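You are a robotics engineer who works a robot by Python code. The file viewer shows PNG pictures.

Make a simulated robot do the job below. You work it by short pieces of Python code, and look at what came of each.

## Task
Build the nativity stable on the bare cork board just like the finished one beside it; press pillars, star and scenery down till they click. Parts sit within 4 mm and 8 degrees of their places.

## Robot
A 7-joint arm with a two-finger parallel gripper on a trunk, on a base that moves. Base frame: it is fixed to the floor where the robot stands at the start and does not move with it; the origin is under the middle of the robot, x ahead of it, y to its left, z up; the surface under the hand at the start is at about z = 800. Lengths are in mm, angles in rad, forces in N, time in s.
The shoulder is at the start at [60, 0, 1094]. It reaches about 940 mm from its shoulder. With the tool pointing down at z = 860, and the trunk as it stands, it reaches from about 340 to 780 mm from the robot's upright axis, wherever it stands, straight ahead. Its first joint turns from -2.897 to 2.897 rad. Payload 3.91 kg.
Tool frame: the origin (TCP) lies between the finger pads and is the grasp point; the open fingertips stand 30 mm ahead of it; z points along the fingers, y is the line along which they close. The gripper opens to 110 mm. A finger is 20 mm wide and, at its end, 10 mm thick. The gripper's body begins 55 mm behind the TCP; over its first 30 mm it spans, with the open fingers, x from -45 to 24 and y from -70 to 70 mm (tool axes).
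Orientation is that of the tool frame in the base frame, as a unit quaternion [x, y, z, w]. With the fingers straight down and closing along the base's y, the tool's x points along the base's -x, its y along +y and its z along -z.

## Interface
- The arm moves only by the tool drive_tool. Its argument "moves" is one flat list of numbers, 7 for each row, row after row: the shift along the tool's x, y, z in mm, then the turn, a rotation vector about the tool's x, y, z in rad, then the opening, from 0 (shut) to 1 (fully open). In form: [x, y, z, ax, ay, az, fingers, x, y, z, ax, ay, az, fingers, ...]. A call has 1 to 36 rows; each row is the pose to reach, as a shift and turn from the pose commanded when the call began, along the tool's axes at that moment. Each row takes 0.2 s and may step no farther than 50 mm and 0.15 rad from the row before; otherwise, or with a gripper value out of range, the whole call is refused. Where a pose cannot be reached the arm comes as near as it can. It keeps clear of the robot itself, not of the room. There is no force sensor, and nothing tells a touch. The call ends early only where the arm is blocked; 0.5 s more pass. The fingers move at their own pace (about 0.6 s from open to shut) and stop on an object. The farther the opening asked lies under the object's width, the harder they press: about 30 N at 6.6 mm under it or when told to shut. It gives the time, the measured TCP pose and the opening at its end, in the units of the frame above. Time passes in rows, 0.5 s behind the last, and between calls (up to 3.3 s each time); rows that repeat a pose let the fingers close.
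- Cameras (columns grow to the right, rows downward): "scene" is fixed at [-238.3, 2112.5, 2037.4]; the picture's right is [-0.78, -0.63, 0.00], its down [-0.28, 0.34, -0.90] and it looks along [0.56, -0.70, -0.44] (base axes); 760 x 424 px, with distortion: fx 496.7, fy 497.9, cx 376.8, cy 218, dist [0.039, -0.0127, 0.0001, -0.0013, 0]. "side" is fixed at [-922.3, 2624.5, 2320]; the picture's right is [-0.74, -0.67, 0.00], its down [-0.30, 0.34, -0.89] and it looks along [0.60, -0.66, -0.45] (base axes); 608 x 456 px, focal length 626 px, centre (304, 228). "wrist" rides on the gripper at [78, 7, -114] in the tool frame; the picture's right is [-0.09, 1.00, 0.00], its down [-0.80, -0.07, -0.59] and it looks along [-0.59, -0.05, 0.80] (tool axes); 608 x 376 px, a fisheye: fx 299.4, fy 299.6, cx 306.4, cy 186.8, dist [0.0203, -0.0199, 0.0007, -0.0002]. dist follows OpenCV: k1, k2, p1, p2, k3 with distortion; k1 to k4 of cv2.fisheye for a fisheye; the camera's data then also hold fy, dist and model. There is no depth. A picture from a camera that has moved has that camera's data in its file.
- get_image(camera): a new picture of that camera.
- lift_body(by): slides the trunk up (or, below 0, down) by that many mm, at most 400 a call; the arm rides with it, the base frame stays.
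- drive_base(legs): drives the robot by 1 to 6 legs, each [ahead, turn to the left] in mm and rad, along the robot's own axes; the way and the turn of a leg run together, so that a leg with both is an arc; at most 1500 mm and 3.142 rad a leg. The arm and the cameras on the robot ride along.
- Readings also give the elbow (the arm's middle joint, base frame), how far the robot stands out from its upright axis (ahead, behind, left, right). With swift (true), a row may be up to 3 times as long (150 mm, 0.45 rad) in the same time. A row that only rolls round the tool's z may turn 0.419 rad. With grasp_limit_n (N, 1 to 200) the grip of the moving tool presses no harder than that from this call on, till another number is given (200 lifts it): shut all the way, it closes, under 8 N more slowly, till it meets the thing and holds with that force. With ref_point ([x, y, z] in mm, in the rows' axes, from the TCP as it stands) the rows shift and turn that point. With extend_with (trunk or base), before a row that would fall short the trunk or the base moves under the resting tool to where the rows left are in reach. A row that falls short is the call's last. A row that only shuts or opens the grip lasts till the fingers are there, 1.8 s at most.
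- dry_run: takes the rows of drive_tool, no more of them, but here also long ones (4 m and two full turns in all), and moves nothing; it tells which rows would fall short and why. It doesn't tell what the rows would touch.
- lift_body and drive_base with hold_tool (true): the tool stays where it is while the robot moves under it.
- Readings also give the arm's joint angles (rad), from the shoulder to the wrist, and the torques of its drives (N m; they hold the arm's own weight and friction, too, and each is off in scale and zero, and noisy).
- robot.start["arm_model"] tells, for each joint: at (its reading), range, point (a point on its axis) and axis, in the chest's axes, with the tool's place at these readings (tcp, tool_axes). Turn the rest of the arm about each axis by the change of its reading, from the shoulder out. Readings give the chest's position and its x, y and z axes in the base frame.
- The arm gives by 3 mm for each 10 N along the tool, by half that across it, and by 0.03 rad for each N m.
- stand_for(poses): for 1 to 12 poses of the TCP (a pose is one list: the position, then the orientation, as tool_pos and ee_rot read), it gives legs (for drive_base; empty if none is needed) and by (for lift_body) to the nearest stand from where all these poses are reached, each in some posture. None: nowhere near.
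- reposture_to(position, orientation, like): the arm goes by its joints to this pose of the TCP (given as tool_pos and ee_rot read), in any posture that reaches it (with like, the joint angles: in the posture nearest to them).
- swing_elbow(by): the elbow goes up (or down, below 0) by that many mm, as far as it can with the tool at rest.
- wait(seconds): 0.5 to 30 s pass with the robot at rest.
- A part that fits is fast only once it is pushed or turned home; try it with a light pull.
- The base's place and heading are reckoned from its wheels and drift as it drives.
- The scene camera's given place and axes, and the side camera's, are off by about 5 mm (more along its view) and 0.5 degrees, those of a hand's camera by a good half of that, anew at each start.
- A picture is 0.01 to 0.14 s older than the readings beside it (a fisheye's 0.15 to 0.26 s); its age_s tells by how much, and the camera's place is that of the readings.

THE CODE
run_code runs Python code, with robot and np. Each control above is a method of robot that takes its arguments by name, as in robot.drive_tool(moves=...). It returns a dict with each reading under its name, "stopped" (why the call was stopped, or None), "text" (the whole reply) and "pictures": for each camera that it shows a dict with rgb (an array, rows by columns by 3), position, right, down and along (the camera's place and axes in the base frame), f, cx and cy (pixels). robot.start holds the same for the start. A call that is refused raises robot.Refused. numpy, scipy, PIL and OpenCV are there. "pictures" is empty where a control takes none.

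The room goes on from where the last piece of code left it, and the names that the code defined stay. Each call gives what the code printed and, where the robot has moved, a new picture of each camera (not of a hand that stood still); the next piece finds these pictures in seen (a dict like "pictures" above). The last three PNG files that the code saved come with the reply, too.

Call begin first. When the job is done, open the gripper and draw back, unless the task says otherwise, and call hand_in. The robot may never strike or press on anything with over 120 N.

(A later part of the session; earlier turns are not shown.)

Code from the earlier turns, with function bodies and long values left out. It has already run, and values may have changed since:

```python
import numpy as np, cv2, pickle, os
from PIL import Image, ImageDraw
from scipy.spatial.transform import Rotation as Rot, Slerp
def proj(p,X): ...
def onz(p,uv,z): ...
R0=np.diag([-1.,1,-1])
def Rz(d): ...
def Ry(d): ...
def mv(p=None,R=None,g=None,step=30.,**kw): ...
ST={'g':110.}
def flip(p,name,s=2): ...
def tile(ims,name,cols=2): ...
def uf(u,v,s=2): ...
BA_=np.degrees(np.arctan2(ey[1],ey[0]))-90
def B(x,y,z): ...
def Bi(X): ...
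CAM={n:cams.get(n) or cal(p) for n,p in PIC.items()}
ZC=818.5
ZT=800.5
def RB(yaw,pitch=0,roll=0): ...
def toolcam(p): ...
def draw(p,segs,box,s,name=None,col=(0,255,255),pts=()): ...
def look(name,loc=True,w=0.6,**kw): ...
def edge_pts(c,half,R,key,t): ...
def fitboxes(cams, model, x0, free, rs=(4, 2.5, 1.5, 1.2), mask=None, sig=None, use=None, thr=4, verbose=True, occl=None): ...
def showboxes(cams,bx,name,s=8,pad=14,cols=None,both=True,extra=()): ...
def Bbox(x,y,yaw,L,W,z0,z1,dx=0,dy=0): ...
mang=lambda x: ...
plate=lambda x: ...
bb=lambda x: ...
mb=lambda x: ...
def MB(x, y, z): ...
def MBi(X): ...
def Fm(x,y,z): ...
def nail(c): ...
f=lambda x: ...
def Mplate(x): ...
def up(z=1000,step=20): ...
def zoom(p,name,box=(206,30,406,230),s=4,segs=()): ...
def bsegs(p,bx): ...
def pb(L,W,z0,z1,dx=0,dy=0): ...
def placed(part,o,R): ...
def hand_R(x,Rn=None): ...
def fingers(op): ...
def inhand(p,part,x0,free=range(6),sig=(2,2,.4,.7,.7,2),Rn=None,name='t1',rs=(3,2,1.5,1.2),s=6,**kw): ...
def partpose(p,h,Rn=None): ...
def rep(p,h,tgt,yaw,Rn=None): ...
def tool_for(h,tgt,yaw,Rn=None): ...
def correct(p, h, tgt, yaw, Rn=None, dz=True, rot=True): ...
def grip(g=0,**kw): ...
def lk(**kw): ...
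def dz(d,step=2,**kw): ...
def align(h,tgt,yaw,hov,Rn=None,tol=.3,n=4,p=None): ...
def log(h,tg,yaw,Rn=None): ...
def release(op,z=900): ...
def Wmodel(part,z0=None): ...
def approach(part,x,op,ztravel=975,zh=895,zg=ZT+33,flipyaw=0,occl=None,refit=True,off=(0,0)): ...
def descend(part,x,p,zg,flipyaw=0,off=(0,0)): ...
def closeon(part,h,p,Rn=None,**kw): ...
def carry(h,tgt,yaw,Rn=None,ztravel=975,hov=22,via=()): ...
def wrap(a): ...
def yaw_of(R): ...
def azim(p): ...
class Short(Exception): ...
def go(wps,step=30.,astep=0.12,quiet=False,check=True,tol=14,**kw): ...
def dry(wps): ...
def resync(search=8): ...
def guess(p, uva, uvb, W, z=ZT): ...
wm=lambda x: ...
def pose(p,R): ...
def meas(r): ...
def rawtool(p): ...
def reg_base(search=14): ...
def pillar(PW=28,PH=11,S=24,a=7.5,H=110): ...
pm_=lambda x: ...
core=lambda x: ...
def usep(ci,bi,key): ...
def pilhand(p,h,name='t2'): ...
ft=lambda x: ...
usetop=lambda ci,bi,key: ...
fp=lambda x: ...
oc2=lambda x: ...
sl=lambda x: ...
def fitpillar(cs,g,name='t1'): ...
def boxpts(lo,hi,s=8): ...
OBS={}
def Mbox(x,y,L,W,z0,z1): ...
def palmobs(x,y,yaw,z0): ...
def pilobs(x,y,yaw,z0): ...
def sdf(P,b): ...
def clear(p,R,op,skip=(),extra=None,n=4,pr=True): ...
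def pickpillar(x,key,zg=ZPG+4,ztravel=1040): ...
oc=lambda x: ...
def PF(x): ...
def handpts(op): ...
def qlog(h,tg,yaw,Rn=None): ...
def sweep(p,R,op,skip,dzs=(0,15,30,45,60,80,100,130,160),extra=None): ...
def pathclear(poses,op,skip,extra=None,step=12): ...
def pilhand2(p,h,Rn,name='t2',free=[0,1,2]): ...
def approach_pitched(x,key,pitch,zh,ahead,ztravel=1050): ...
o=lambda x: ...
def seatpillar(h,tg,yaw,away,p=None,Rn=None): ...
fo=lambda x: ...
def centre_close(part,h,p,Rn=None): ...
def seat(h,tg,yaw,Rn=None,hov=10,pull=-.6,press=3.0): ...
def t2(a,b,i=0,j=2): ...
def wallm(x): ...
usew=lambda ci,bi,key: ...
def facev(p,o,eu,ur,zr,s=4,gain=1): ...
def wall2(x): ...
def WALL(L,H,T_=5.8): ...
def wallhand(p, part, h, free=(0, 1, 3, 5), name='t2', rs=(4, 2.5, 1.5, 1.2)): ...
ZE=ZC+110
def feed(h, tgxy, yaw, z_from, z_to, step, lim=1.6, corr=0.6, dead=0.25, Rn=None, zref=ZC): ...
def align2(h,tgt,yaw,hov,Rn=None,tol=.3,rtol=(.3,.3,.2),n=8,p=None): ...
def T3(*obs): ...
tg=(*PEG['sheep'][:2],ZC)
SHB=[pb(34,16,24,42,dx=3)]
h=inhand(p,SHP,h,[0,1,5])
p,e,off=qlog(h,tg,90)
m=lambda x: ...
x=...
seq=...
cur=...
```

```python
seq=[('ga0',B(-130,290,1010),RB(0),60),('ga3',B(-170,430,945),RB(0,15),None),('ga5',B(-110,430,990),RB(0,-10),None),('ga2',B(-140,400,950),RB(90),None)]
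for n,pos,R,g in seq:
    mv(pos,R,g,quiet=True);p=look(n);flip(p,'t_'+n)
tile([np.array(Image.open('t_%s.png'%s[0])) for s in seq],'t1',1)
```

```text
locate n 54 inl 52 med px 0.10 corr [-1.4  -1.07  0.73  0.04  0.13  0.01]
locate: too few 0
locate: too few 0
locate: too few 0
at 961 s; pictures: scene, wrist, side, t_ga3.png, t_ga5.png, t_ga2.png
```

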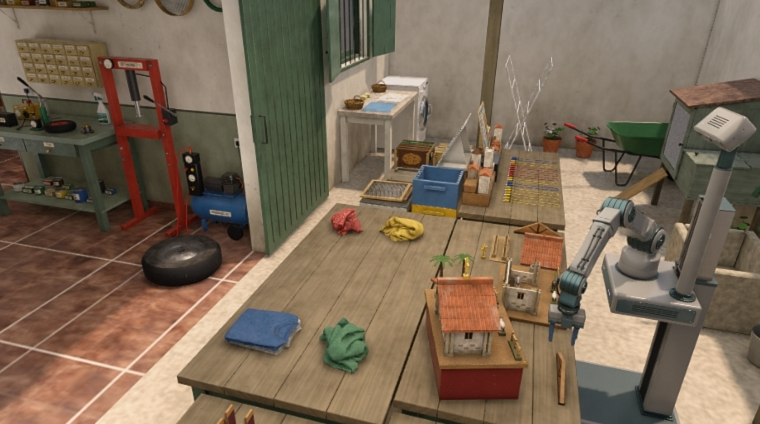

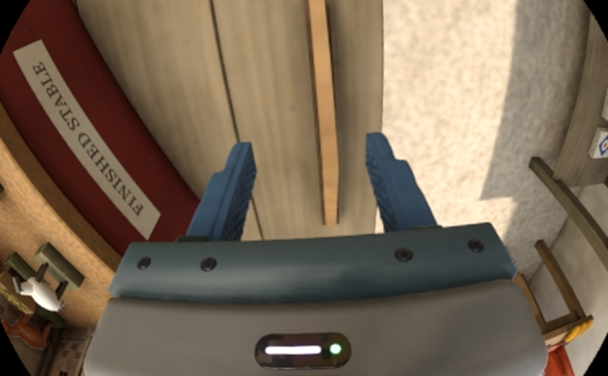

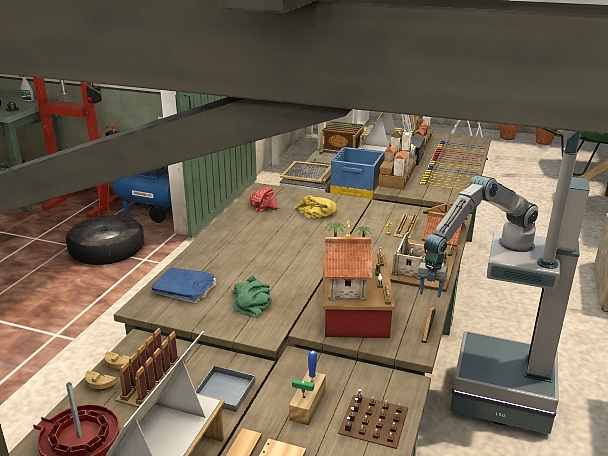

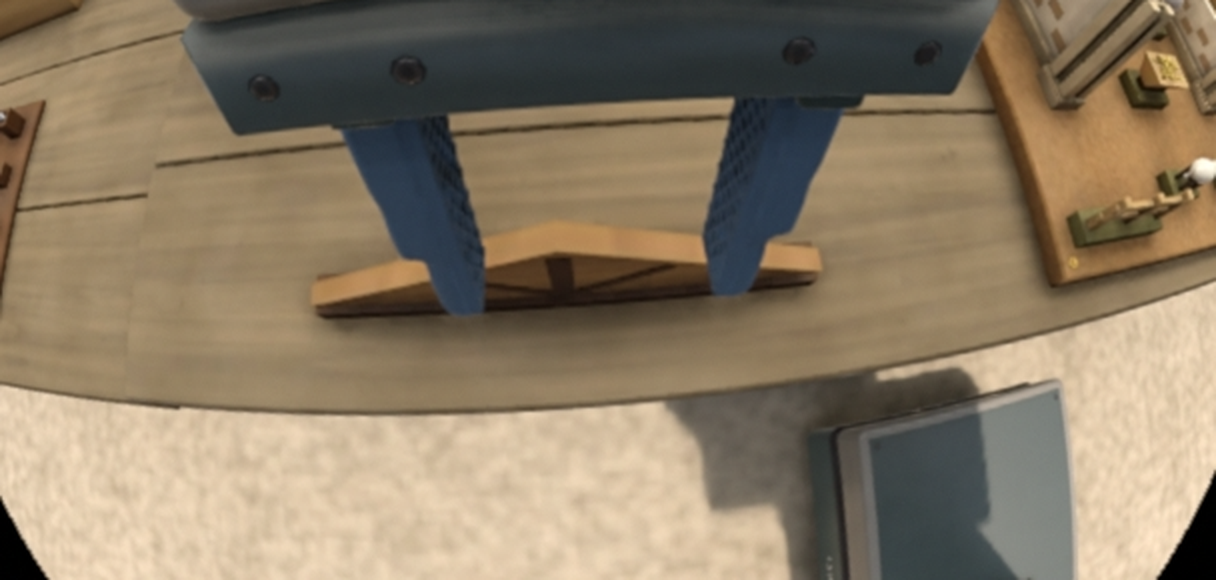

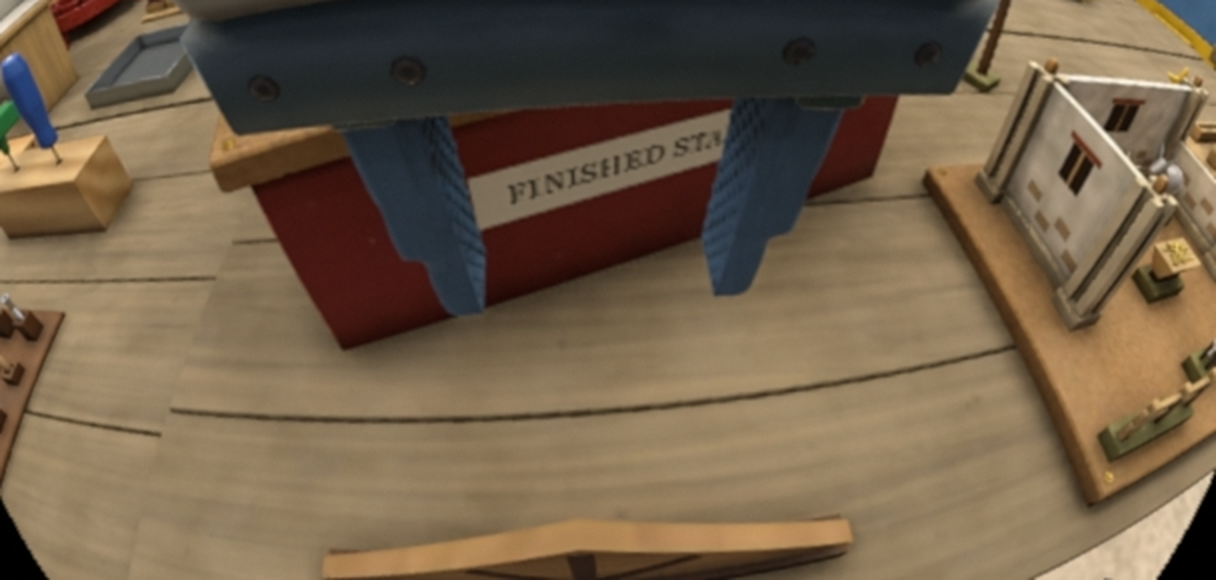

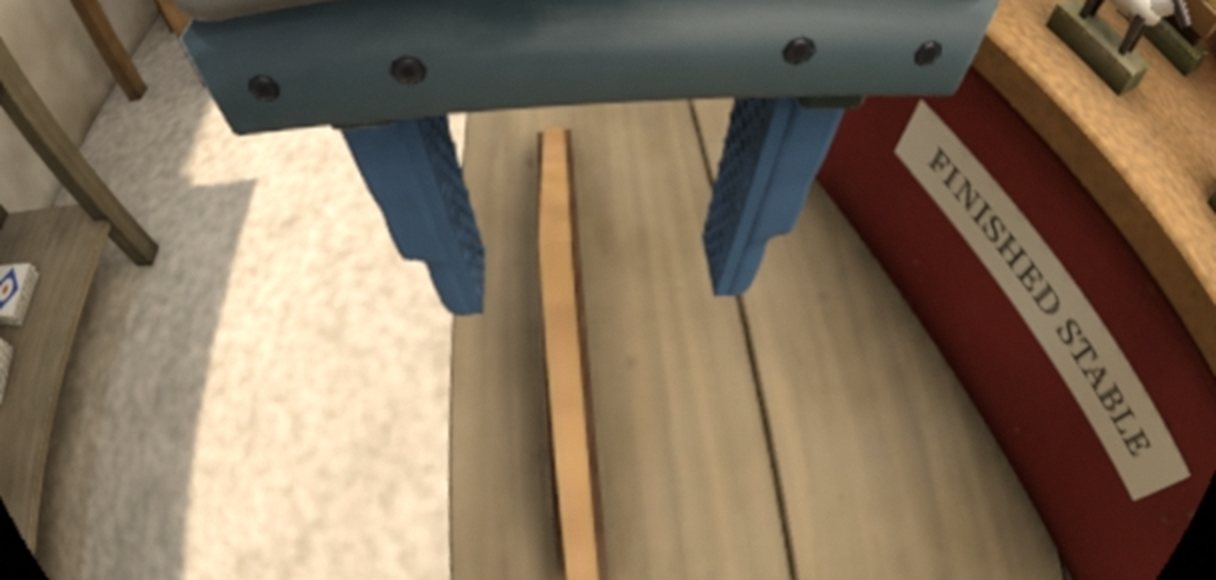

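```python
def crop(p,u0,v0,u1,v1,s=4):
    # box in flipped-2x px
    im=p['rgb'][::-1,::-1][86:]
    im=im[v0//2:v1//2,u0//2:u1//2]
    return np.array(Image.fromarray(im).resize((im.shape[1]*2*s,im.shape[0]*2*s),Image.LANCZOS))
flip(CAM['ga0'],'t2')
tile([crop(CAM['ga3'],290,220,450,340),crop(CAM['ga3'],700,200,860,320),crop(CAM['ga3'],480,200,640,320),crop(CAM['ga2'],480,100,640,220)],'t1',2)
print(T3(('ga3',560,221),('ga5',578,519)), T3(('ga3',312,282),('ga5',324,556)),T3(('ga3',818,247),('ga5',849,519)))
```

```text
(array([110.1 , 698.9 , 872.55]), [1.25, 1.27]) (array([ 61.03, 808.35, 821.4 ]), [0.51, 0.52]) (array([155.57, 584.62, 814.11]), [0.41, 0.42])
at 961 s; pictures: t2.png, t1.png
```

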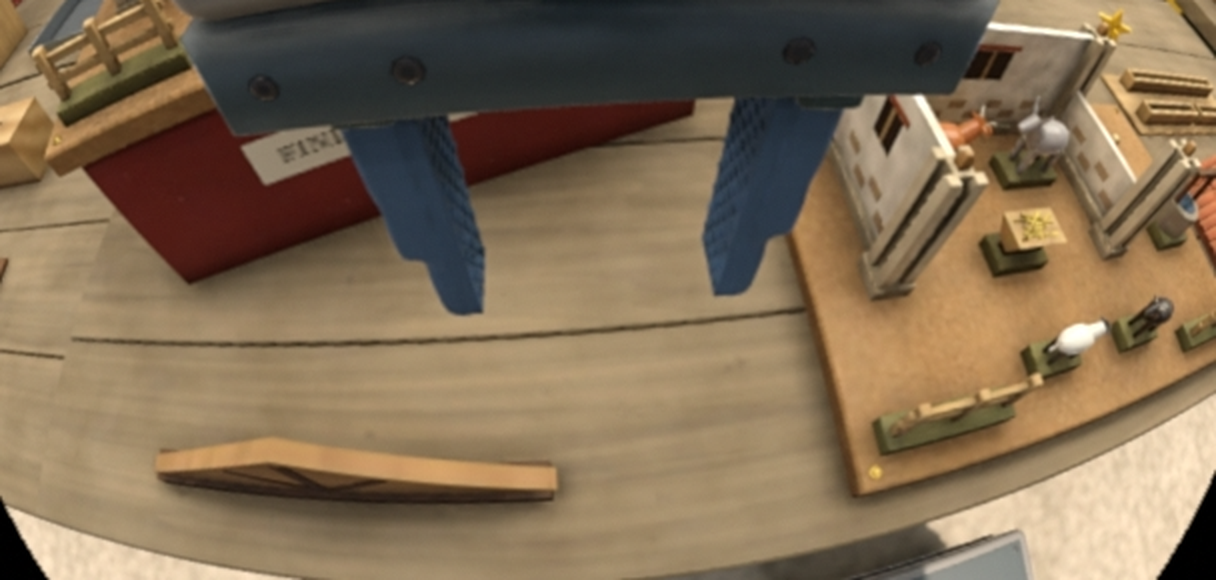

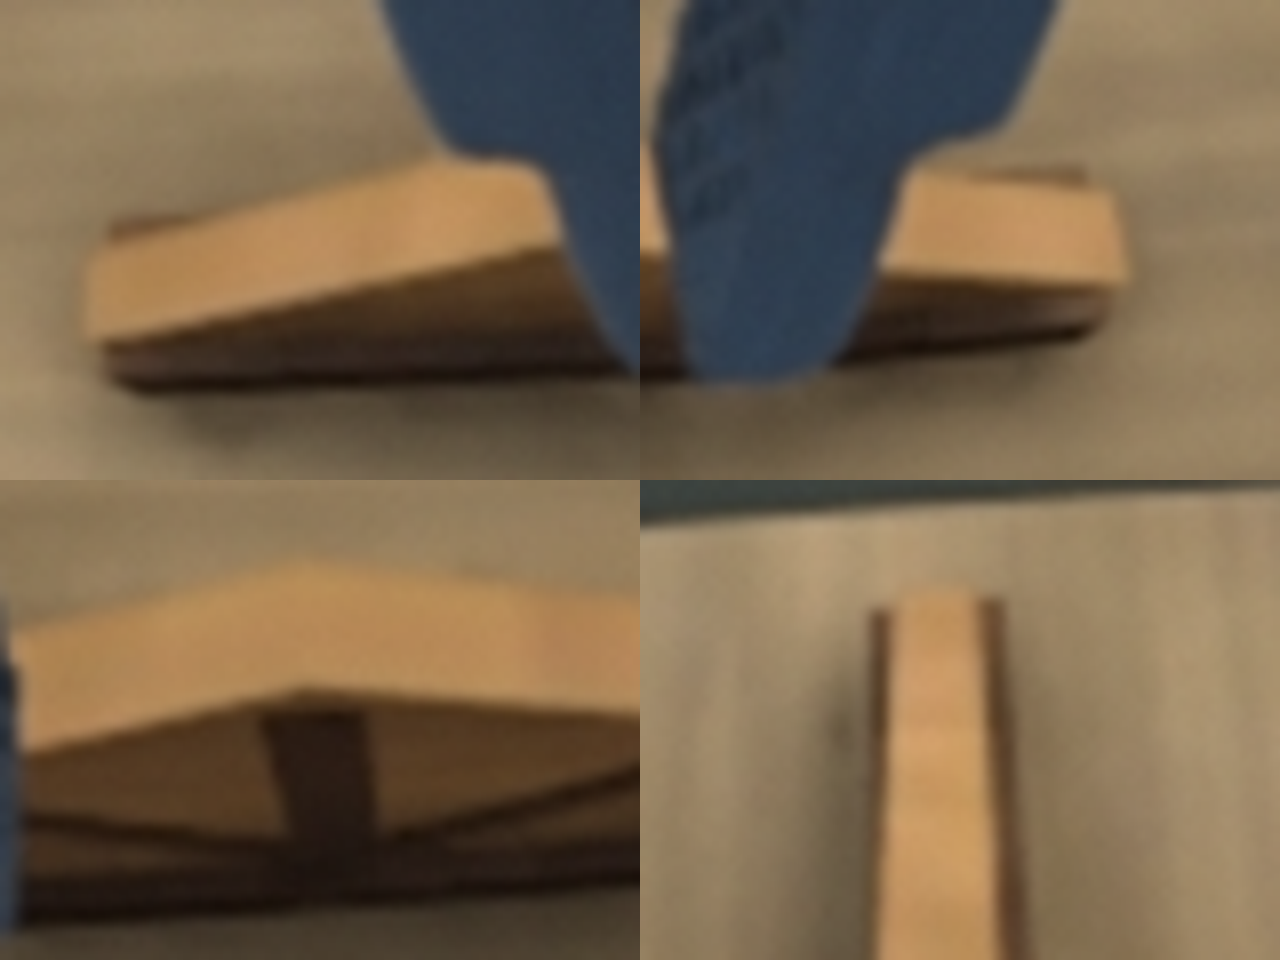

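```python
from scipy.optimize import least_squares
from scipy.ndimage import map_coordinates, gaussian_filter
def handmask(p):
    # pixels covered by the hand (by the finger boxes)
    tc=toolcam(p);m=np.zeros(p['rgb'].shape[:2],np.uint8)
    for c,hh,R in fingers(p['opening'])[:4]:
        P=np.array([c+hh*np.array([a,b,d]) for a in(-1,1) for b in(-1,1) for d in np.linspace(-1,1,5)])
        cv2.fillConvexPoly(m,cv2.convexHull(proj(tc,P).astype(np.int32)),1)
    cv2.fillPoly(m,[np.array([[75,376],[108,280],[128,238],[495,218],[522,270],[555,376]])],1)
    return cv2.dilate(m,np.ones((5,5),np.uint8))>0
def fitsegs(cams,model,x0,free,sig=None,rs=(4,2.5,1.5,1.2),nuis=0,thr=3,masks=None,verbose=True,sp=3.):
    # model(x,campos,ci)-> list of (a,b); nuis: sigma (mm) of a shift of each camera
    x=np.array(x0,float);free=list(free);nf=len(free);nc=len(cams);d=np.zeros((nc,3));x0=x.copy()
    nu=np.broadcast_to(nuis,(nc,)).astype(float)
    ims=[gaussian_filter(c['rgb'].astype(float),(.6,.6,0)) for c in cams]
    masks=masks or [handmask(c) for c in cams]
    for r in rs:
        ob=[]
        for ci,c in enumerate(cams):
            for si,(a,b) in enumerate(model(x,c['position'],ci)):
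                qa=proj(c,np.linspace(a,b,8)+d[ci]);Lp=np.linalg.norm(np.diff(qa,axis=0),axis=1).sum()
                if Lp<4: continue
                n=max(3,int(Lp/(sp if Lp>30 else 1.2)));ts=np.linspace(1.5/Lp,1-1.5/Lp,n)
                P=a+ts[:,None]*(b-a)+d[ci];q=proj(c,P);tq=proj(c,P+(b-a)*1e-3)-q;tq/=np.linalg.norm(tq,axis=1)[:,None];nq=np.c_[-tq[:,1],tq[:,0]]
                ok=(q[:,0]>6)&(q[:,0]<601)&(q[:,1]>6)&(q[:,1]<369)&(np.hypot(q[:,0]-306,q[:,1]-187)<305)
                ok[ok]&=~masks[ci][q[ok,1].round().astype(int),q[ok,0].round().astype(int)]
                if not ok.any(): continue
                q,nq,ts=q[ok],nq[ok],ts[ok];s=np.arange(-r-.5,r+.51,.25)
                S=q[:,None]+s[None,:,None]*nq[:,None]
                V=np.stack([map_coordinates(ims[ci][...,k],[S[...,1],S[...,0]],order=3 if False else 1) for k in range(3)],-1)
                g=np.linalg.norm(V[:,4:]-V[:,:-4],axis=2);s2=s[2:-2];j=g.argmax(1)
                for i in range(len(q)):
                    if 0<j[i]<len(s2)-1 and g[i,j[i]]>thr:
                        lo,hi=max(0,j[i]-3),min(len(s2),j[i]+4);w=np.clip(g[i,lo:hi]-.6*g[i,j[i]],0,None)
                        ob.append((ci,si,ts[i],*(q[i]+nq[i]*(w@s2[lo:hi]/w.sum())),*nq[i]))
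        ob=np.array(ob)
        def res(v):
            xx=x.copy();xx[free]=v[:nf];dd=v[nf:].reshape(nc,3);o=[]
            for ci,c in enumerate(cams):
                b_=ob[ob[:,0]==ci]
                if not len(b_): continue
                sg=np.array(model(xx,c['position'],ci) if False else model(xx,c['position'],ci));A=sg[b_[:,1].astype(int)]
                P=A[:,0]+b_[:,2:3]*(A[:,1]-A[:,0])+dd[ci];o.append(((proj(c,P)-b_[:,3:5])*b_[:,5:7]).sum(1))
            o.append((dd/np.maximum(nu,1e-3)[:,None]).ravel()*.6)
            if sig is not None: o.append((v[:nf]-x0[free])/np.asarray(sig)[free]*.6)
            return np.concatenate(o)
        s_=least_squares(res,np.r_[x[free],d.ravel()],loss='soft_l1',f_scale=.3);x[free]=s_.x[:nf];d=s_.x[nf:].reshape(nc,3)
    e=np.abs(s_.fun[:len(ob)])
    if verbose: print('fit',x,'n',len(ob),'med %.2f'%np.median(e),'shift',d.round(1).tolist() if nu.any() else '')
    return x,d
def gab_local(g,cl,beam=True):
    # g: L,Wb,Hb,Tp,He,Ha ; cl camera in the part's frame; fixed list of segments (hidden ones made short)
    L,Wb,Hb,Tp,He,Ha=g;S=[];z=np.zeros(3)
    A=lambda *a:np.array(a,float)
    for sx in(-1,1):
        vis=(cl[2]-Ha)*L/2+ sx*cl[0]*(Ha-He)>0
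        for sy in(-1,1): S.append((A(sx*L/2,sy*Tp/2,He),A(0,sy*Tp/2,Ha)) if vis or sy*cl[1]>Tp/2 else (z,z))
        S.append((A(sx*L/2,-Tp/2,He),A(sx*L/2,Tp/2,He)) if vis else (z,z))
    for sy in(-1,1):
        near=sy*cl[1]>Wb/2+8
        S.append((A(-L/2,sy*Wb/2,0),A(L/2,sy*Wb/2,0)) if near and beam else (z,z))
        S.append((A(-L/2,sy*Wb/2,Hb),A(L/2,sy*Wb/2,Hb)) if (sy*cl[1]>Wb/2+40 or abs(cl[1])<Wb/2+3) and beam else (z,z))
        S.append((A(-L/2,sy*Tp/2,Hb),A(L/2,sy*Tp/2,Hb)) if sy*cl[1]>Wb/2+30 and beam else (z,z))
    return S
def gab_world(x,cp,ci=0,z0=ZT):
    o=B(x[0],x[1],z0);R=Rz(BA_+x[2])
    return [(o+R@a,o+R@b) for a,b in gab_local(x[3:9],R.T@(cp-o))]
def showsegs(cams,segl,name,s=3,pad=12,d=None,cols=1):
    ims=[]
    for i,(c,sg) in enumerate(zip(cams,segl)):
        sg=[(a+(d[i] if d is not None else 0),b+(d[i] if d is not None else 0)) for a,b in sg if np.linalg.norm(a-b)>0]
        q=proj(c,np.array([p_ for s_ in sg for p_ in s_]));lo=np.clip(q.min(0)-pad,0,[590,360]).astype(int);hi=np.clip(q.max(0)+pad,10,[608,376]).astype(int)
        ims.append(draw(c,sg,(lo[0],lo[1],hi[0],hi[1]),s))
    tile(ims,name,cols)
a,b=Bi(np.array([61.03,808.35,821.4])),Bi(np.array([155.57,584.62,814.11]));print(a,b)
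xg=np.array([(a[0]+b[0])/2-6,(a[1]+b[1])/2,90,240,18,12,12,18,73])
cams=[CAM[n] for n in('ga0','ga3','ga5','ga2','gl2','gl1')]
showsegs(cams,[gab_world(xg,c['position']) for c in cams],'t1',3,cols=2)
```

```text
[-148.09  561.03  821.4 ] [-146.25  318.15  814.11]
at 961 s; pictures: none, as the robot has not moved
```

```python
xg,d=fitsegs(cams,gab_world,xg,range(9),sig=[5,5,3,5,3,3,2,4,5],rs=(5,4,2.5,1.5,1.2),nuis=[.3,1.2,1.2,1.2,1.2,1.2])
showsegs(cams,[gab_world(xg,c['position']) for c in cams],'t3',3,cols=2,d=d)
```

```text
fit [-153.74  438.63   89.97  246.24   18.08   -0.48   11.83   16.01   80.9 ] n 1359 med 0.16 shift [[-0.6, -0.1, 0.0], [0.8, 3.7, -4.3], [0.3, 3.7, -2.3], [6.0, -9.8, -2.4], [0.5, 4.1, -4.9], [2.2, -0.2, 2.2]]
at 961 s; pictures: none, as the robot has not moved
```

View /tmp/t3.png

```text
The path /tmp/t3.png does not exist. Please provide a valid path.
```

```python
import os
print(os.getcwd(),[f for f in os.listdir('.') if f.startswith('t')][:20])
xg=np.array([-153,439.5,90.4,241,18,12,12,18,73])
showsegs(cams,[gab_world(xg,c['position']) for c in cams],'t1',2,cols=2)
print(Image.open('t1.png').size)
```

```text
/workdir/runs/start0 ['t_r3.png', 't_ga5.png', 't_v1.png', 't_r2.png', 't_ga2.png', 't_ga3.png', 't3.png', 't_r4.png', 't2.png', 't_ga0.png', 't_v2.png', 't1.png']
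(1152, 1488)
at 961 s; pictures: t1.png
```

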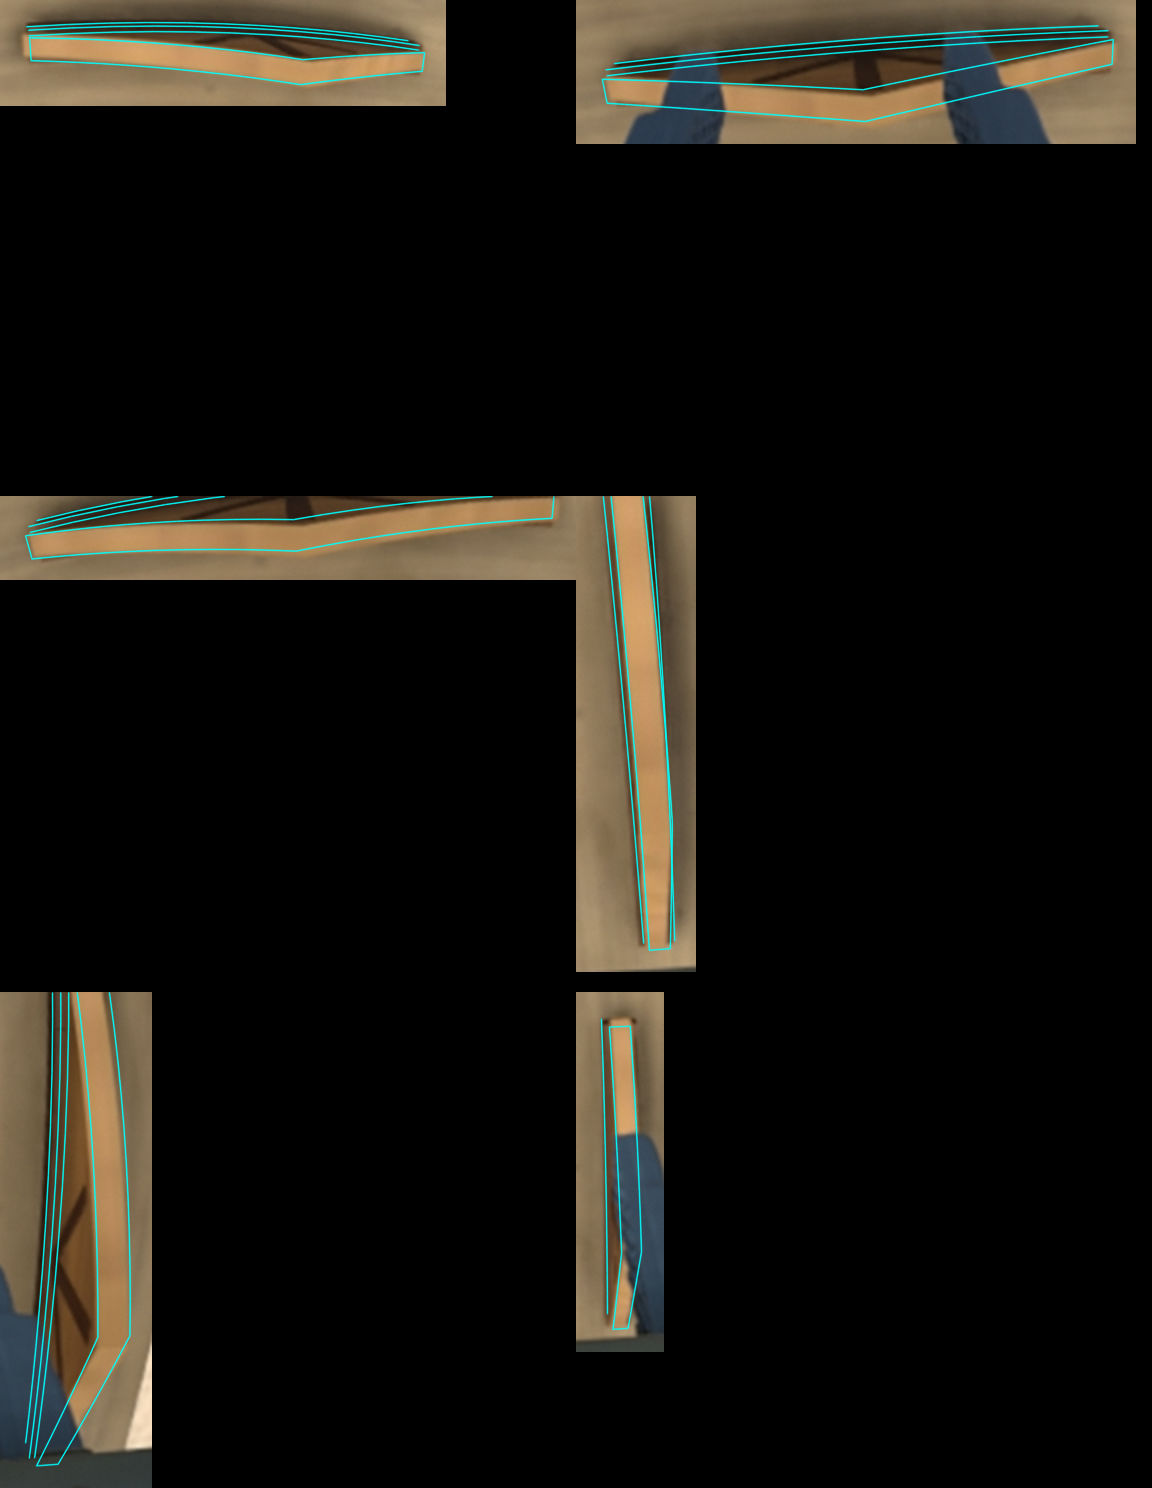

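```python
def gab_local(g,cl,beam=True):
    L,Wb,Hb,Tp,He,Ha=g;S=[];z=np.zeros(3)
    A=lambda *a:np.array(a,float)
    for sx in(-1,1):
        vis=(cl[2]-Ha)*L/2+ sx*cl[0]*(Ha-He)>0
        for sy in(-1,1): S.append((A(sx*L/2,sy*Tp/2,He),A(0,sy*Tp/2,Ha)) if vis or sy*cl[1]>Tp/2 else (z,z))
        S.append((A(sx*L/2,-Tp/2,He),A(sx*L/2,Tp/2,He)) if vis else (z,z))
    for sy in(-1,1):
        near=sy*cl[1]>Wb/2+25
        S.append((A(-L/2,sy*Wb/2,0),A(L/2,sy*Wb/2,0)) if near and beam else (z,z))
    return S
xg=np.array([-153,438.5,90.2,244,18,12,12,18,73])
xg,d=fitsegs(cams,gab_world,xg,[0,1,2,3,4,6,7,8],sig=[3,3,3,4,1.5,3,2,3,4],rs=(2.5,2,1.5,1.2,1.2),nuis=[.2,.6,.6,.6,.6,.6],sp=5)
showsegs(cams,[gab_world(xg,c['position']) for c in cams],'t1',2,cols=2,d=d)
pm=CAM['m1']
o=MB(-66,0,ZE);eu=(MB(0,-1,0)-MB(0,0,0))
ims=[]
for n in ('m1','m2','m3'):
    im=facev(CAM[n],o,eu,(-160,160),(-30,130),3,2.0)
    for u in (-122,-110,0,110,122): cv2.line(im,((u+160)*3,0),((u+160)*3,480),(0,255,255),1)
    for z_ in (0,12,73): cv2.line(im,(0,(130-z_)*3),(960,(130-z_)*3),(0,255,255),1)
    ims.append(im)
tile(ims[:2],'t2',1)
```

```text
fit [-152.52  442.37   89.95  251.74   21.44   12.     12.04    8.3    74.85] n 600 med 0.13 shift [[-0.1, -0.2, 0.0], [2.2, 0.3, -1.8], [1.8, 0.4, -0.7], [0.3, -0.0, 0.1], [0.2, 0.5, 0.2], [-0.9, 0.3, 0.2]]
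at 961 s; pictures: t1.png, t2.png
```

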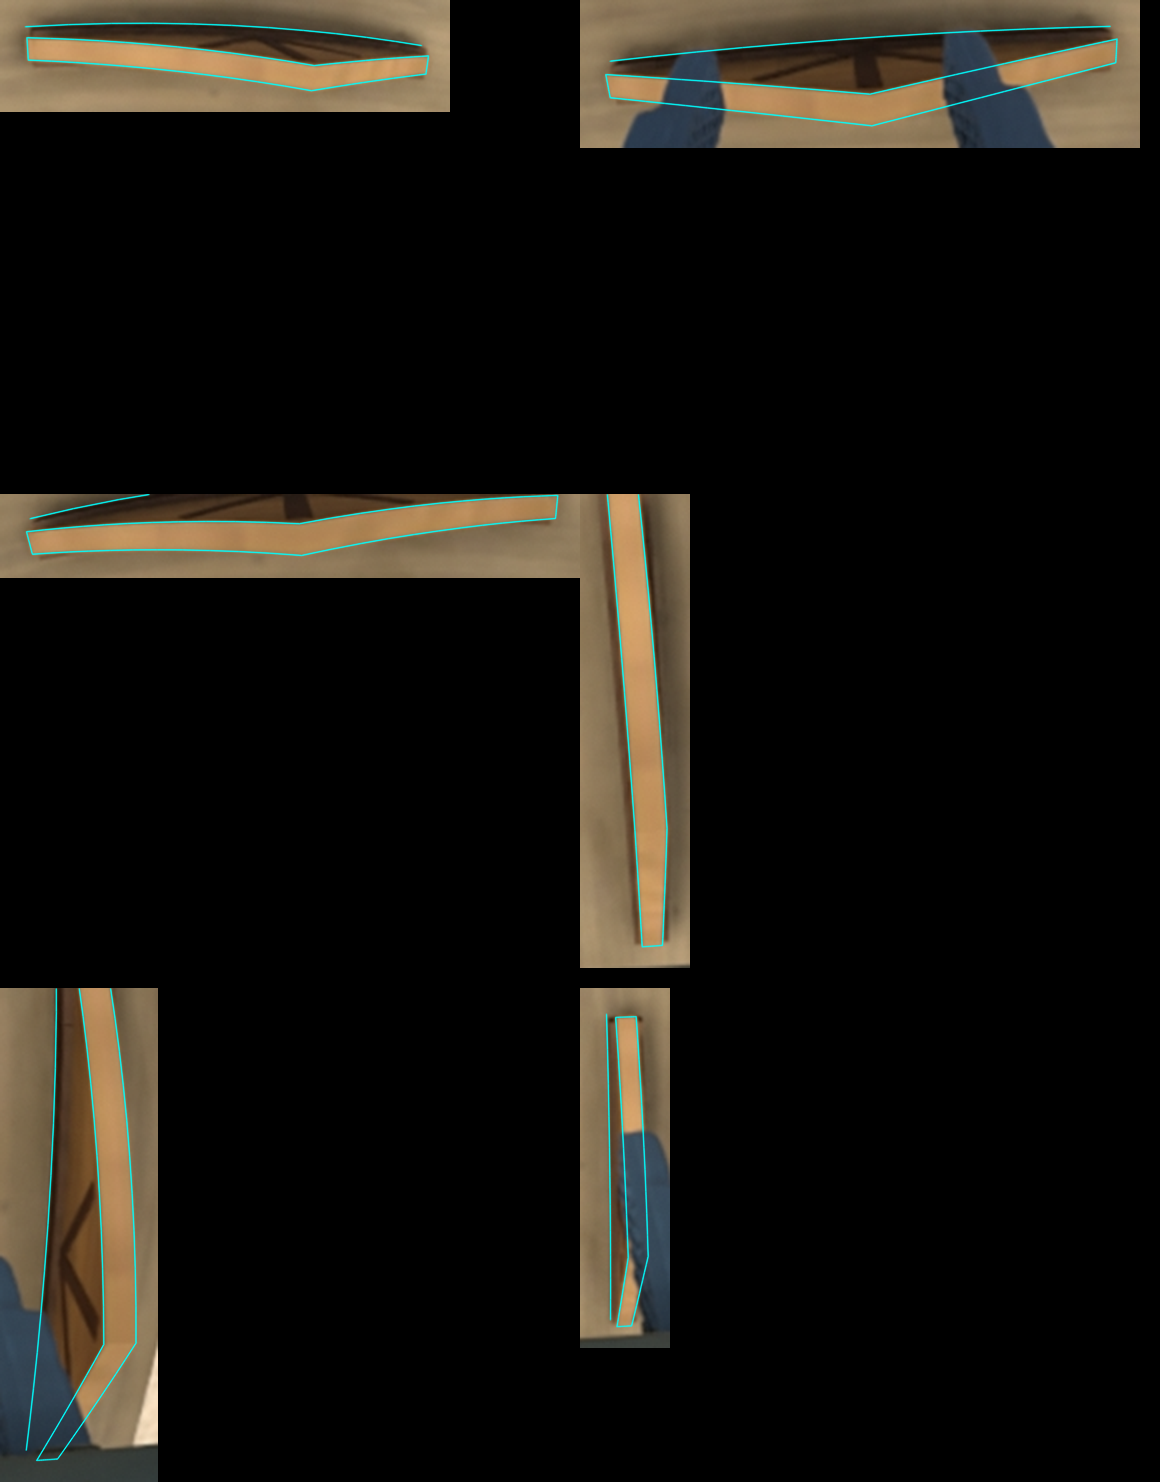

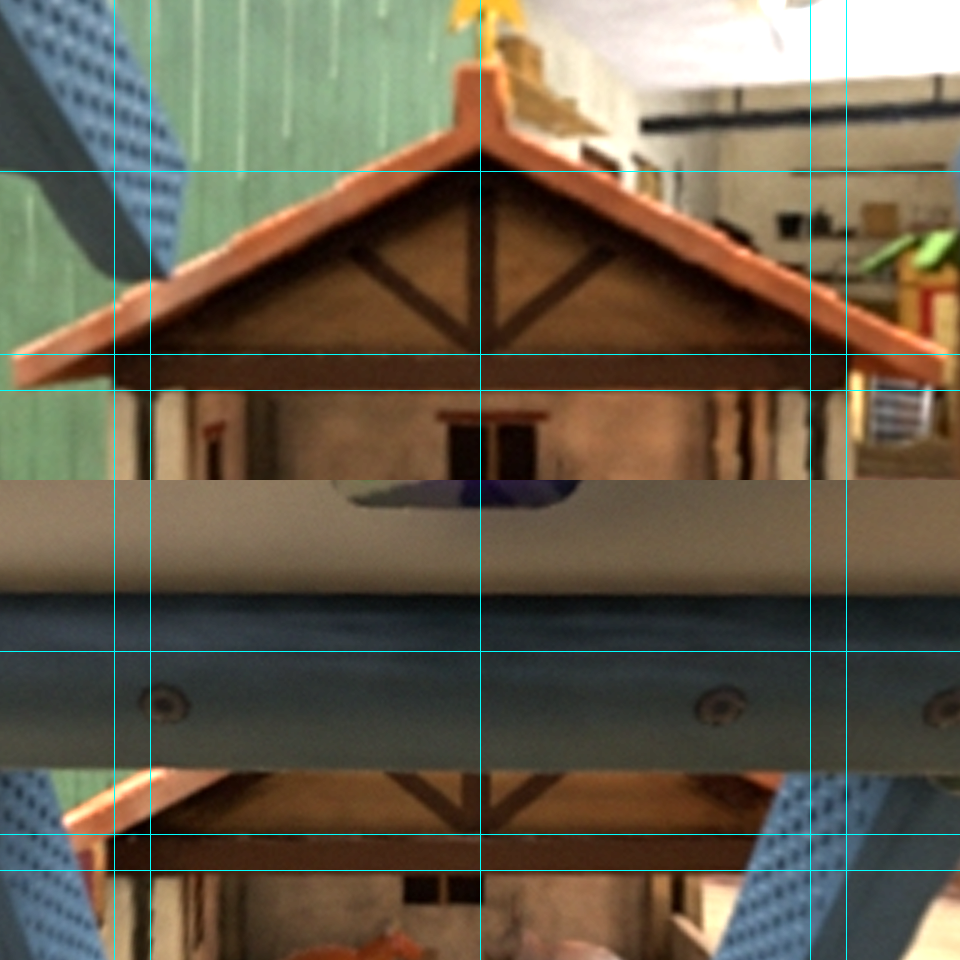

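```python
Rg=RB(90,-10)
mv(B(-153,368,935),Rg,34,quiet=True);p=look('gb1',loc=False);flip(p,'t2')
print(Bi(p['pt']),Bi(p['cmd_p']))
tile([crop(p,520,100,680,220),crop(p,520,460,680,580)],'t1',2)
```

```text
[-153.47  367.81  936.12] [-153.  368.  935.]
at 962 s; pictures: scene, wrist, side, t2.png, t1.png
```

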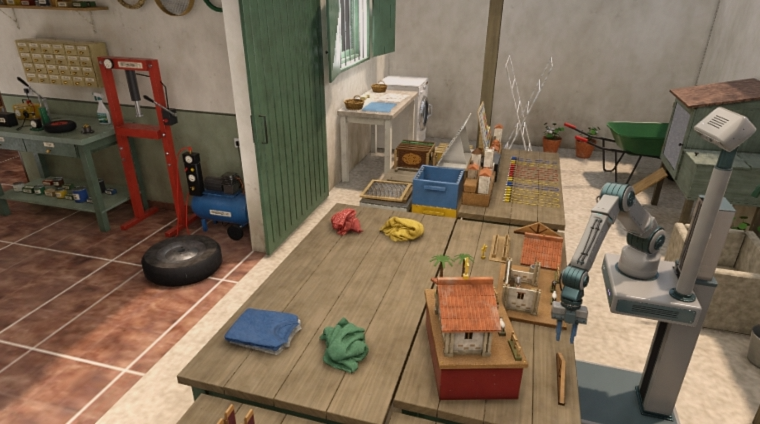

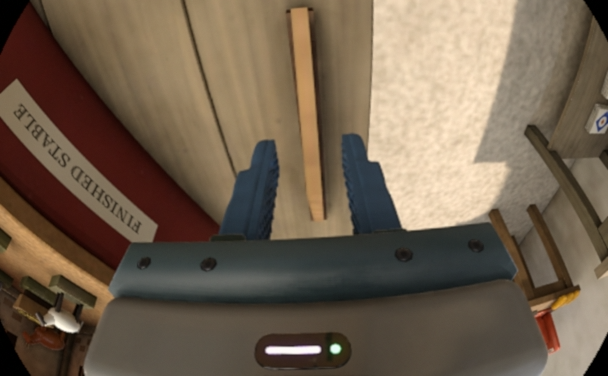

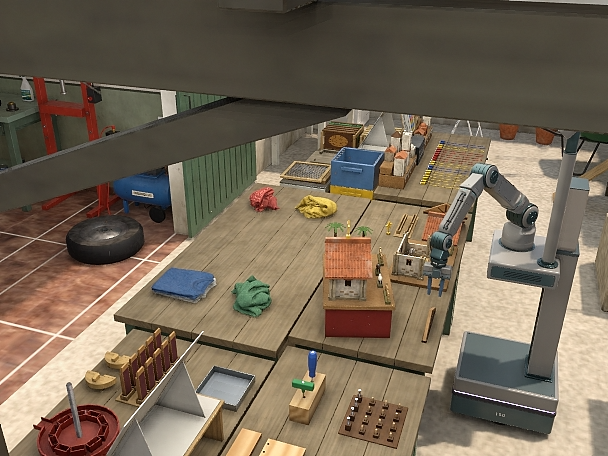

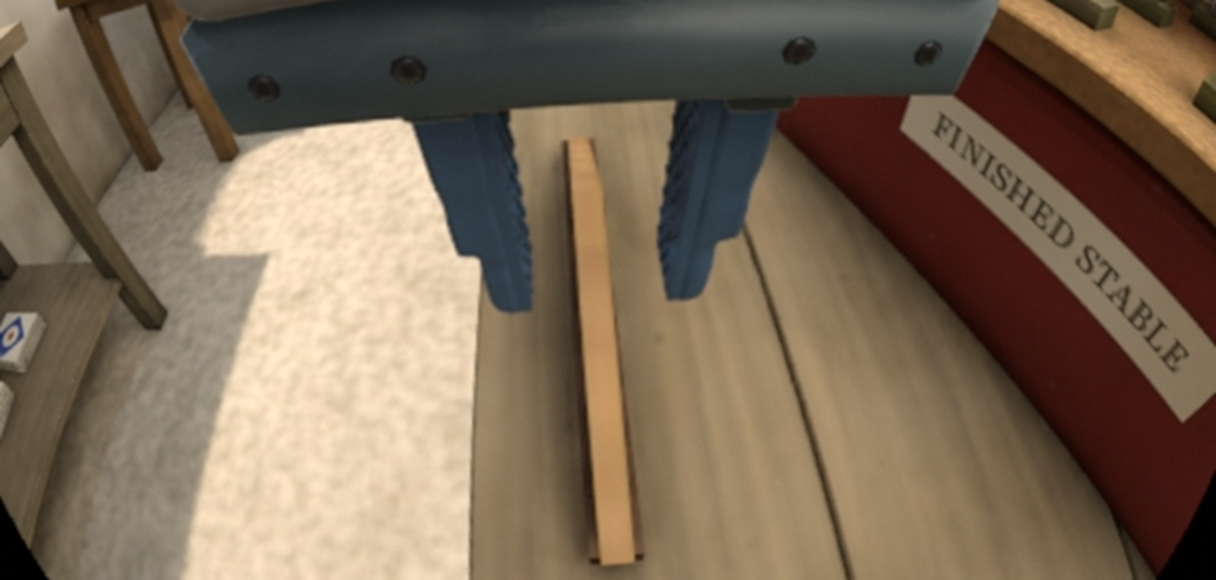

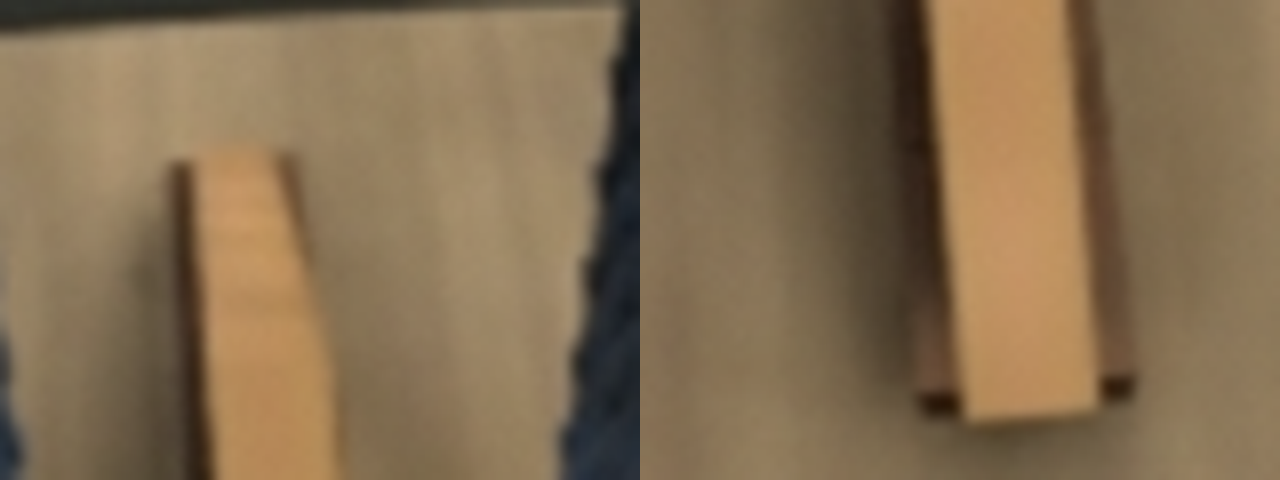

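```python
def gab_local(g,cl,beam=True):
    L,Wb,Hb,Tp,He,Ha,Lb=g;S=[];z=np.zeros(3)
    A=lambda *a:np.array(a,float)
    for sx in(-1,1):
        vis=(cl[2]-Ha)*L/2+ sx*cl[0]*(Ha-He)>0
        for sy in(-1,1): S.append((A(sx*L/2,sy*Tp/2,He),A(0,sy*Tp/2,Ha)) if vis or sy*cl[1]>Tp/2 else (z,z))
        S.append((A(sx*L/2,-Tp/2,He),A(sx*L/2,Tp/2,He)) if vis else (z,z))
    return S
def gab_world(x,cp,ci=0,z0=ZT):
    o=B(x[0],x[1],z0);R=Rz(BA_+x[2])
    return [(o+R@a,o+R@b) for a,b in gab_local(x[3:10],R.T@(cp-o))]
cams=[CAM[n] for n in('gb1','ga0','ga3','ga5','ga2','gl2','gl1')]
for He in (10,12,14):
    x_=np.array([-152.5,441.5,90,251,18,12,12,He,75,244.])
    x_,d=fitsegs(cams,gab_world,x_,[0,1,2,3,6,8],sig=[3,3,3,4,1.5,3,2,3,4,4],rs=(2.5,2,1.5,1.2,1.2),nuis=[.4,.2,.5,.5,.5,.5,.5],sp=6)
    if He==12: xg,dg=x_,d
c=CAM['gb1']
for z_ in (12,):
    print(Bi(onz(c,[uf(520+235/4,100+146/4),uf(520+(1034-640)/4,460+420/4)],ZT+z_)))
    print(Bi(onz(c,[uf(520+180/4,100+162/4),uf(520+(1117-640)/4,460+376/4),uf(520+(937-640)/4,460+394/4)],ZT+z_)))
    print(Bi(onz(c,[uf(520+(1117-640)/4,460+399/4),uf(520+(937-640)/4,460+416/4)],ZT)))
showsegs(cams[:1],[gab_world(xg,c['position']) for c in cams[:1]],'t1',4,d=dg)
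```

```text
fit [-152.52  442.08   89.96  249.63   18.     12.     11.96   10.     75.91  244.  ] n 521 med 0.14 shift [[-0.3, 0.4, -0.2], [-0.1, -1.0, 0.1], [1.5, 0.2, -1.2], [1.2, 0.4, -0.1], [0.4, -0.0, 0.1], [0.5, 0.6, -0.1], [-0.5, -0.5, 0.0]]
fit [-152.55  441.11   89.95  247.71   18.     12.     11.87   12.     77.39  244.  ] n 519 med 0.13 shift [[-0.2, 0.1, -0.4], [-0.3, -1.3, 0.0], [0.7, 0.9, -1.1], [0.5, 1.1, -0.0], [0.5, -0.0, 0.1], [1.1, 0.8, -0.2], [-0.1, -0.9, -0.0]]
fit [-152.68  440.16   89.95  246.27   18.     12.     11.79   14.     78.84  244.  ] n 519 med 0.13 shift [[-0.1, 0.1, -1.1], [-0.6, -1.3, 0.1], [0.1, 1.6, -1.6], [-0.0, 1.9, -0.4], [0.6, -0.0, 0.1], [1.8, 1.0, -0.2], [0.3, -1.1, -0.1]]
[[-151.38  564.17  812.5 ]
 [-152.44  316.74  812.5 ]]
[[-159.96  561.01  812.5 ]
 [-144.72  320.14  812.5 ]
 [-160.74  319.99  812.5 ]]
[[-144.17  320.67  800.5 ]
 [-161.    320.61  800.5 ]]
at 962 s; pictures: t1.png
```

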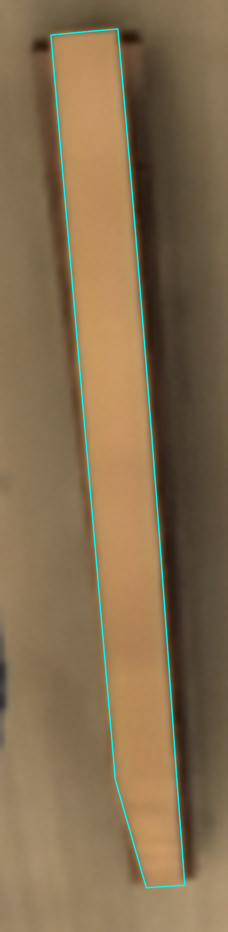

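```python
GAB=np.array([248,16.5,11.5,12,11.5,76.5,241.])
x_=np.r_[-152.5,440.7,90,GAB]
x_,_=fitsegs([CAM['gb1']],gab_world,x_,[0,1,2],rs=(2,1.5,1.2),sp=4)
c=CAM['gb1'];dd=c['cmd_p']-c['pt']
go([(B(x_[0],x_[1]-2,925)+dd*[1,1,0],None,None),(B(x_[0],x_[1]-2,ZT+80)+dd*[1,1,0],None,None,8)],quiet=True)
p=look('gb2',loc=False);print(Bi(p['pt']),Bi(p['cmd_p']))
Rn_g=R0@Ry(10)
def gab_hand(h,cp,ci=0):
    R=hand_R(h,Rn_g);o=h[:3]
    return [(o+R@a,o+R@b) for a,b in gab_local(GAB,R.T@(cp-o))]
o=B(x_[0],x_[1],ZT);h=np.r_[p['Rt'].T@(o-p['pt']),0,0,0];print(h,np.degrees(Rot.from_matrix(p['Rt'].T@Rz(BA_+x_[2])@Rn_g.T).as_rotvec()))
h1,_=fitsegs([toolcam(p)],gab_hand,h,[0,1,2,5],sig=[1,2,1,1,1,1],rs=(2.5,2,1.5,1.2),masks=[handmask(p)],sp=4)
showsegs([toolcam(p)],[gab_hand(h1,toolcam(p)['position'])],'t1',4)
```

```text
fit [-152.7   441.45   89.97  248.     16.5    11.5    12.     11.5    76.5   241.  ] n 159 med 0.13 shift 
[-152.4   440.27  881.58] [-152.23  439.64  880.5 ]
[13.47  0.03 79.96  0.    0.    0.  ] [ 0.19  0.4  -0.03]
fit [13.28  0.16 80.93  0.    0.   -0.02] n 107 med 0.16 shift
at 965 s; pictures: scene, wrist, side, t1.png
```

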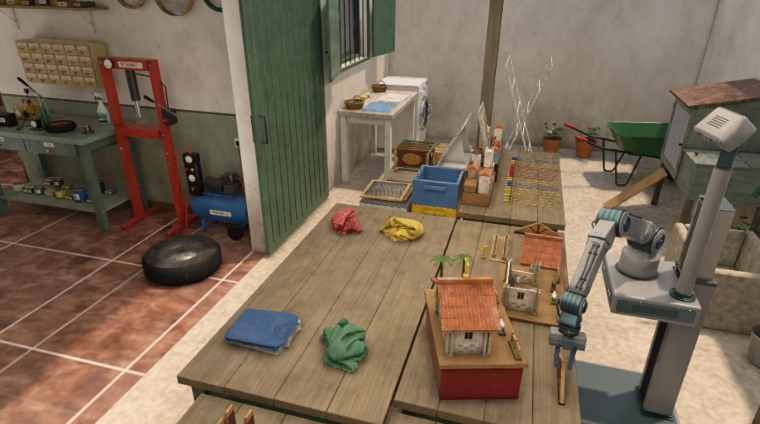

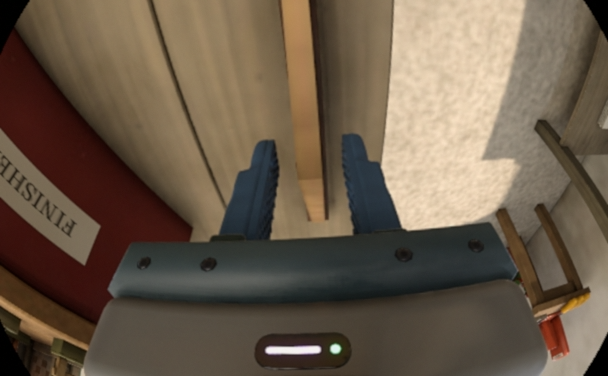

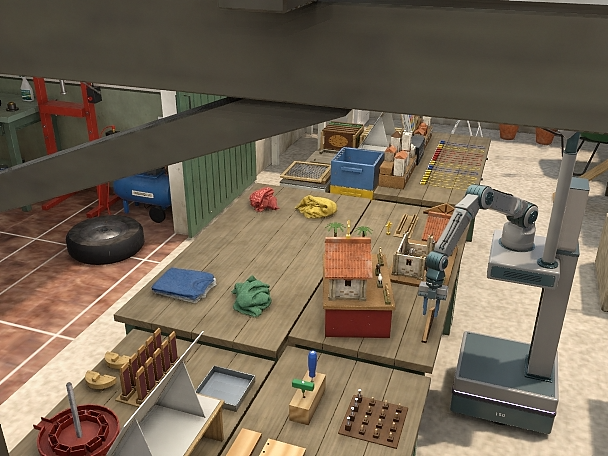

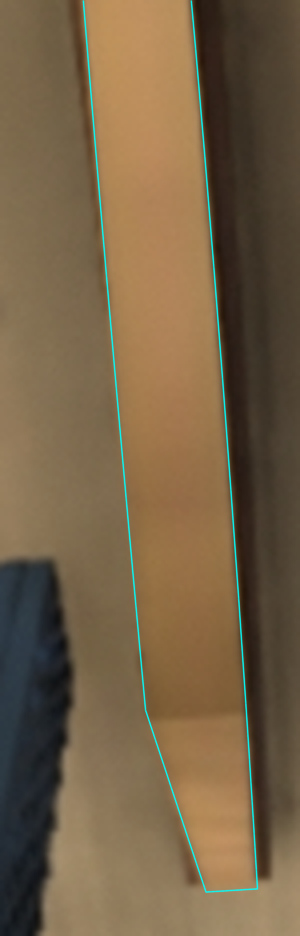

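```python
pre=p
r=grip(0,quiet=True);print(r['opening']);OBS.pop('gableL')
pc=look('gb3',loc=False)
go([up(ST['p'][2]+16,4),up(1060,20)],quiet=True);pu=look('gb4',loc=False)
hG=np.array([13.4,0.1,80.5,0,.3,0])
def gabpts(h):
    P=np.array([[x,y,z] for x in np.linspace(-124,124,25) for y in(-8,8) for z in(0,12)]);return h[:3]+P@hand_R(h,Rn_g).T
pt,Rt=tool_for(hG,(60,0,ZE+24),90,Rn_g)
poses=[(ST['p'],ST['R']),(B(-130,0,1070),Rt),(np.array([pt[0],pt[1],1070]),Rt),(pt,Rt)]
print(pathclear(poses,12,(),extra=gabpts(hG)),dry([(a,b,None) for a,b in poses[1:]]))
tile([crop(c,500,90,700,330,2) for c in(pre,pc,pu)],'t1',3)
```

```text
11.1
[(13.8, 'part', 'PBL'), (13.8, 'part', 'PBR'), (26.0, 'part', 'wallL')] every row is in reach
at 970 s; pictures: scene, wrist, side, t1.png
```

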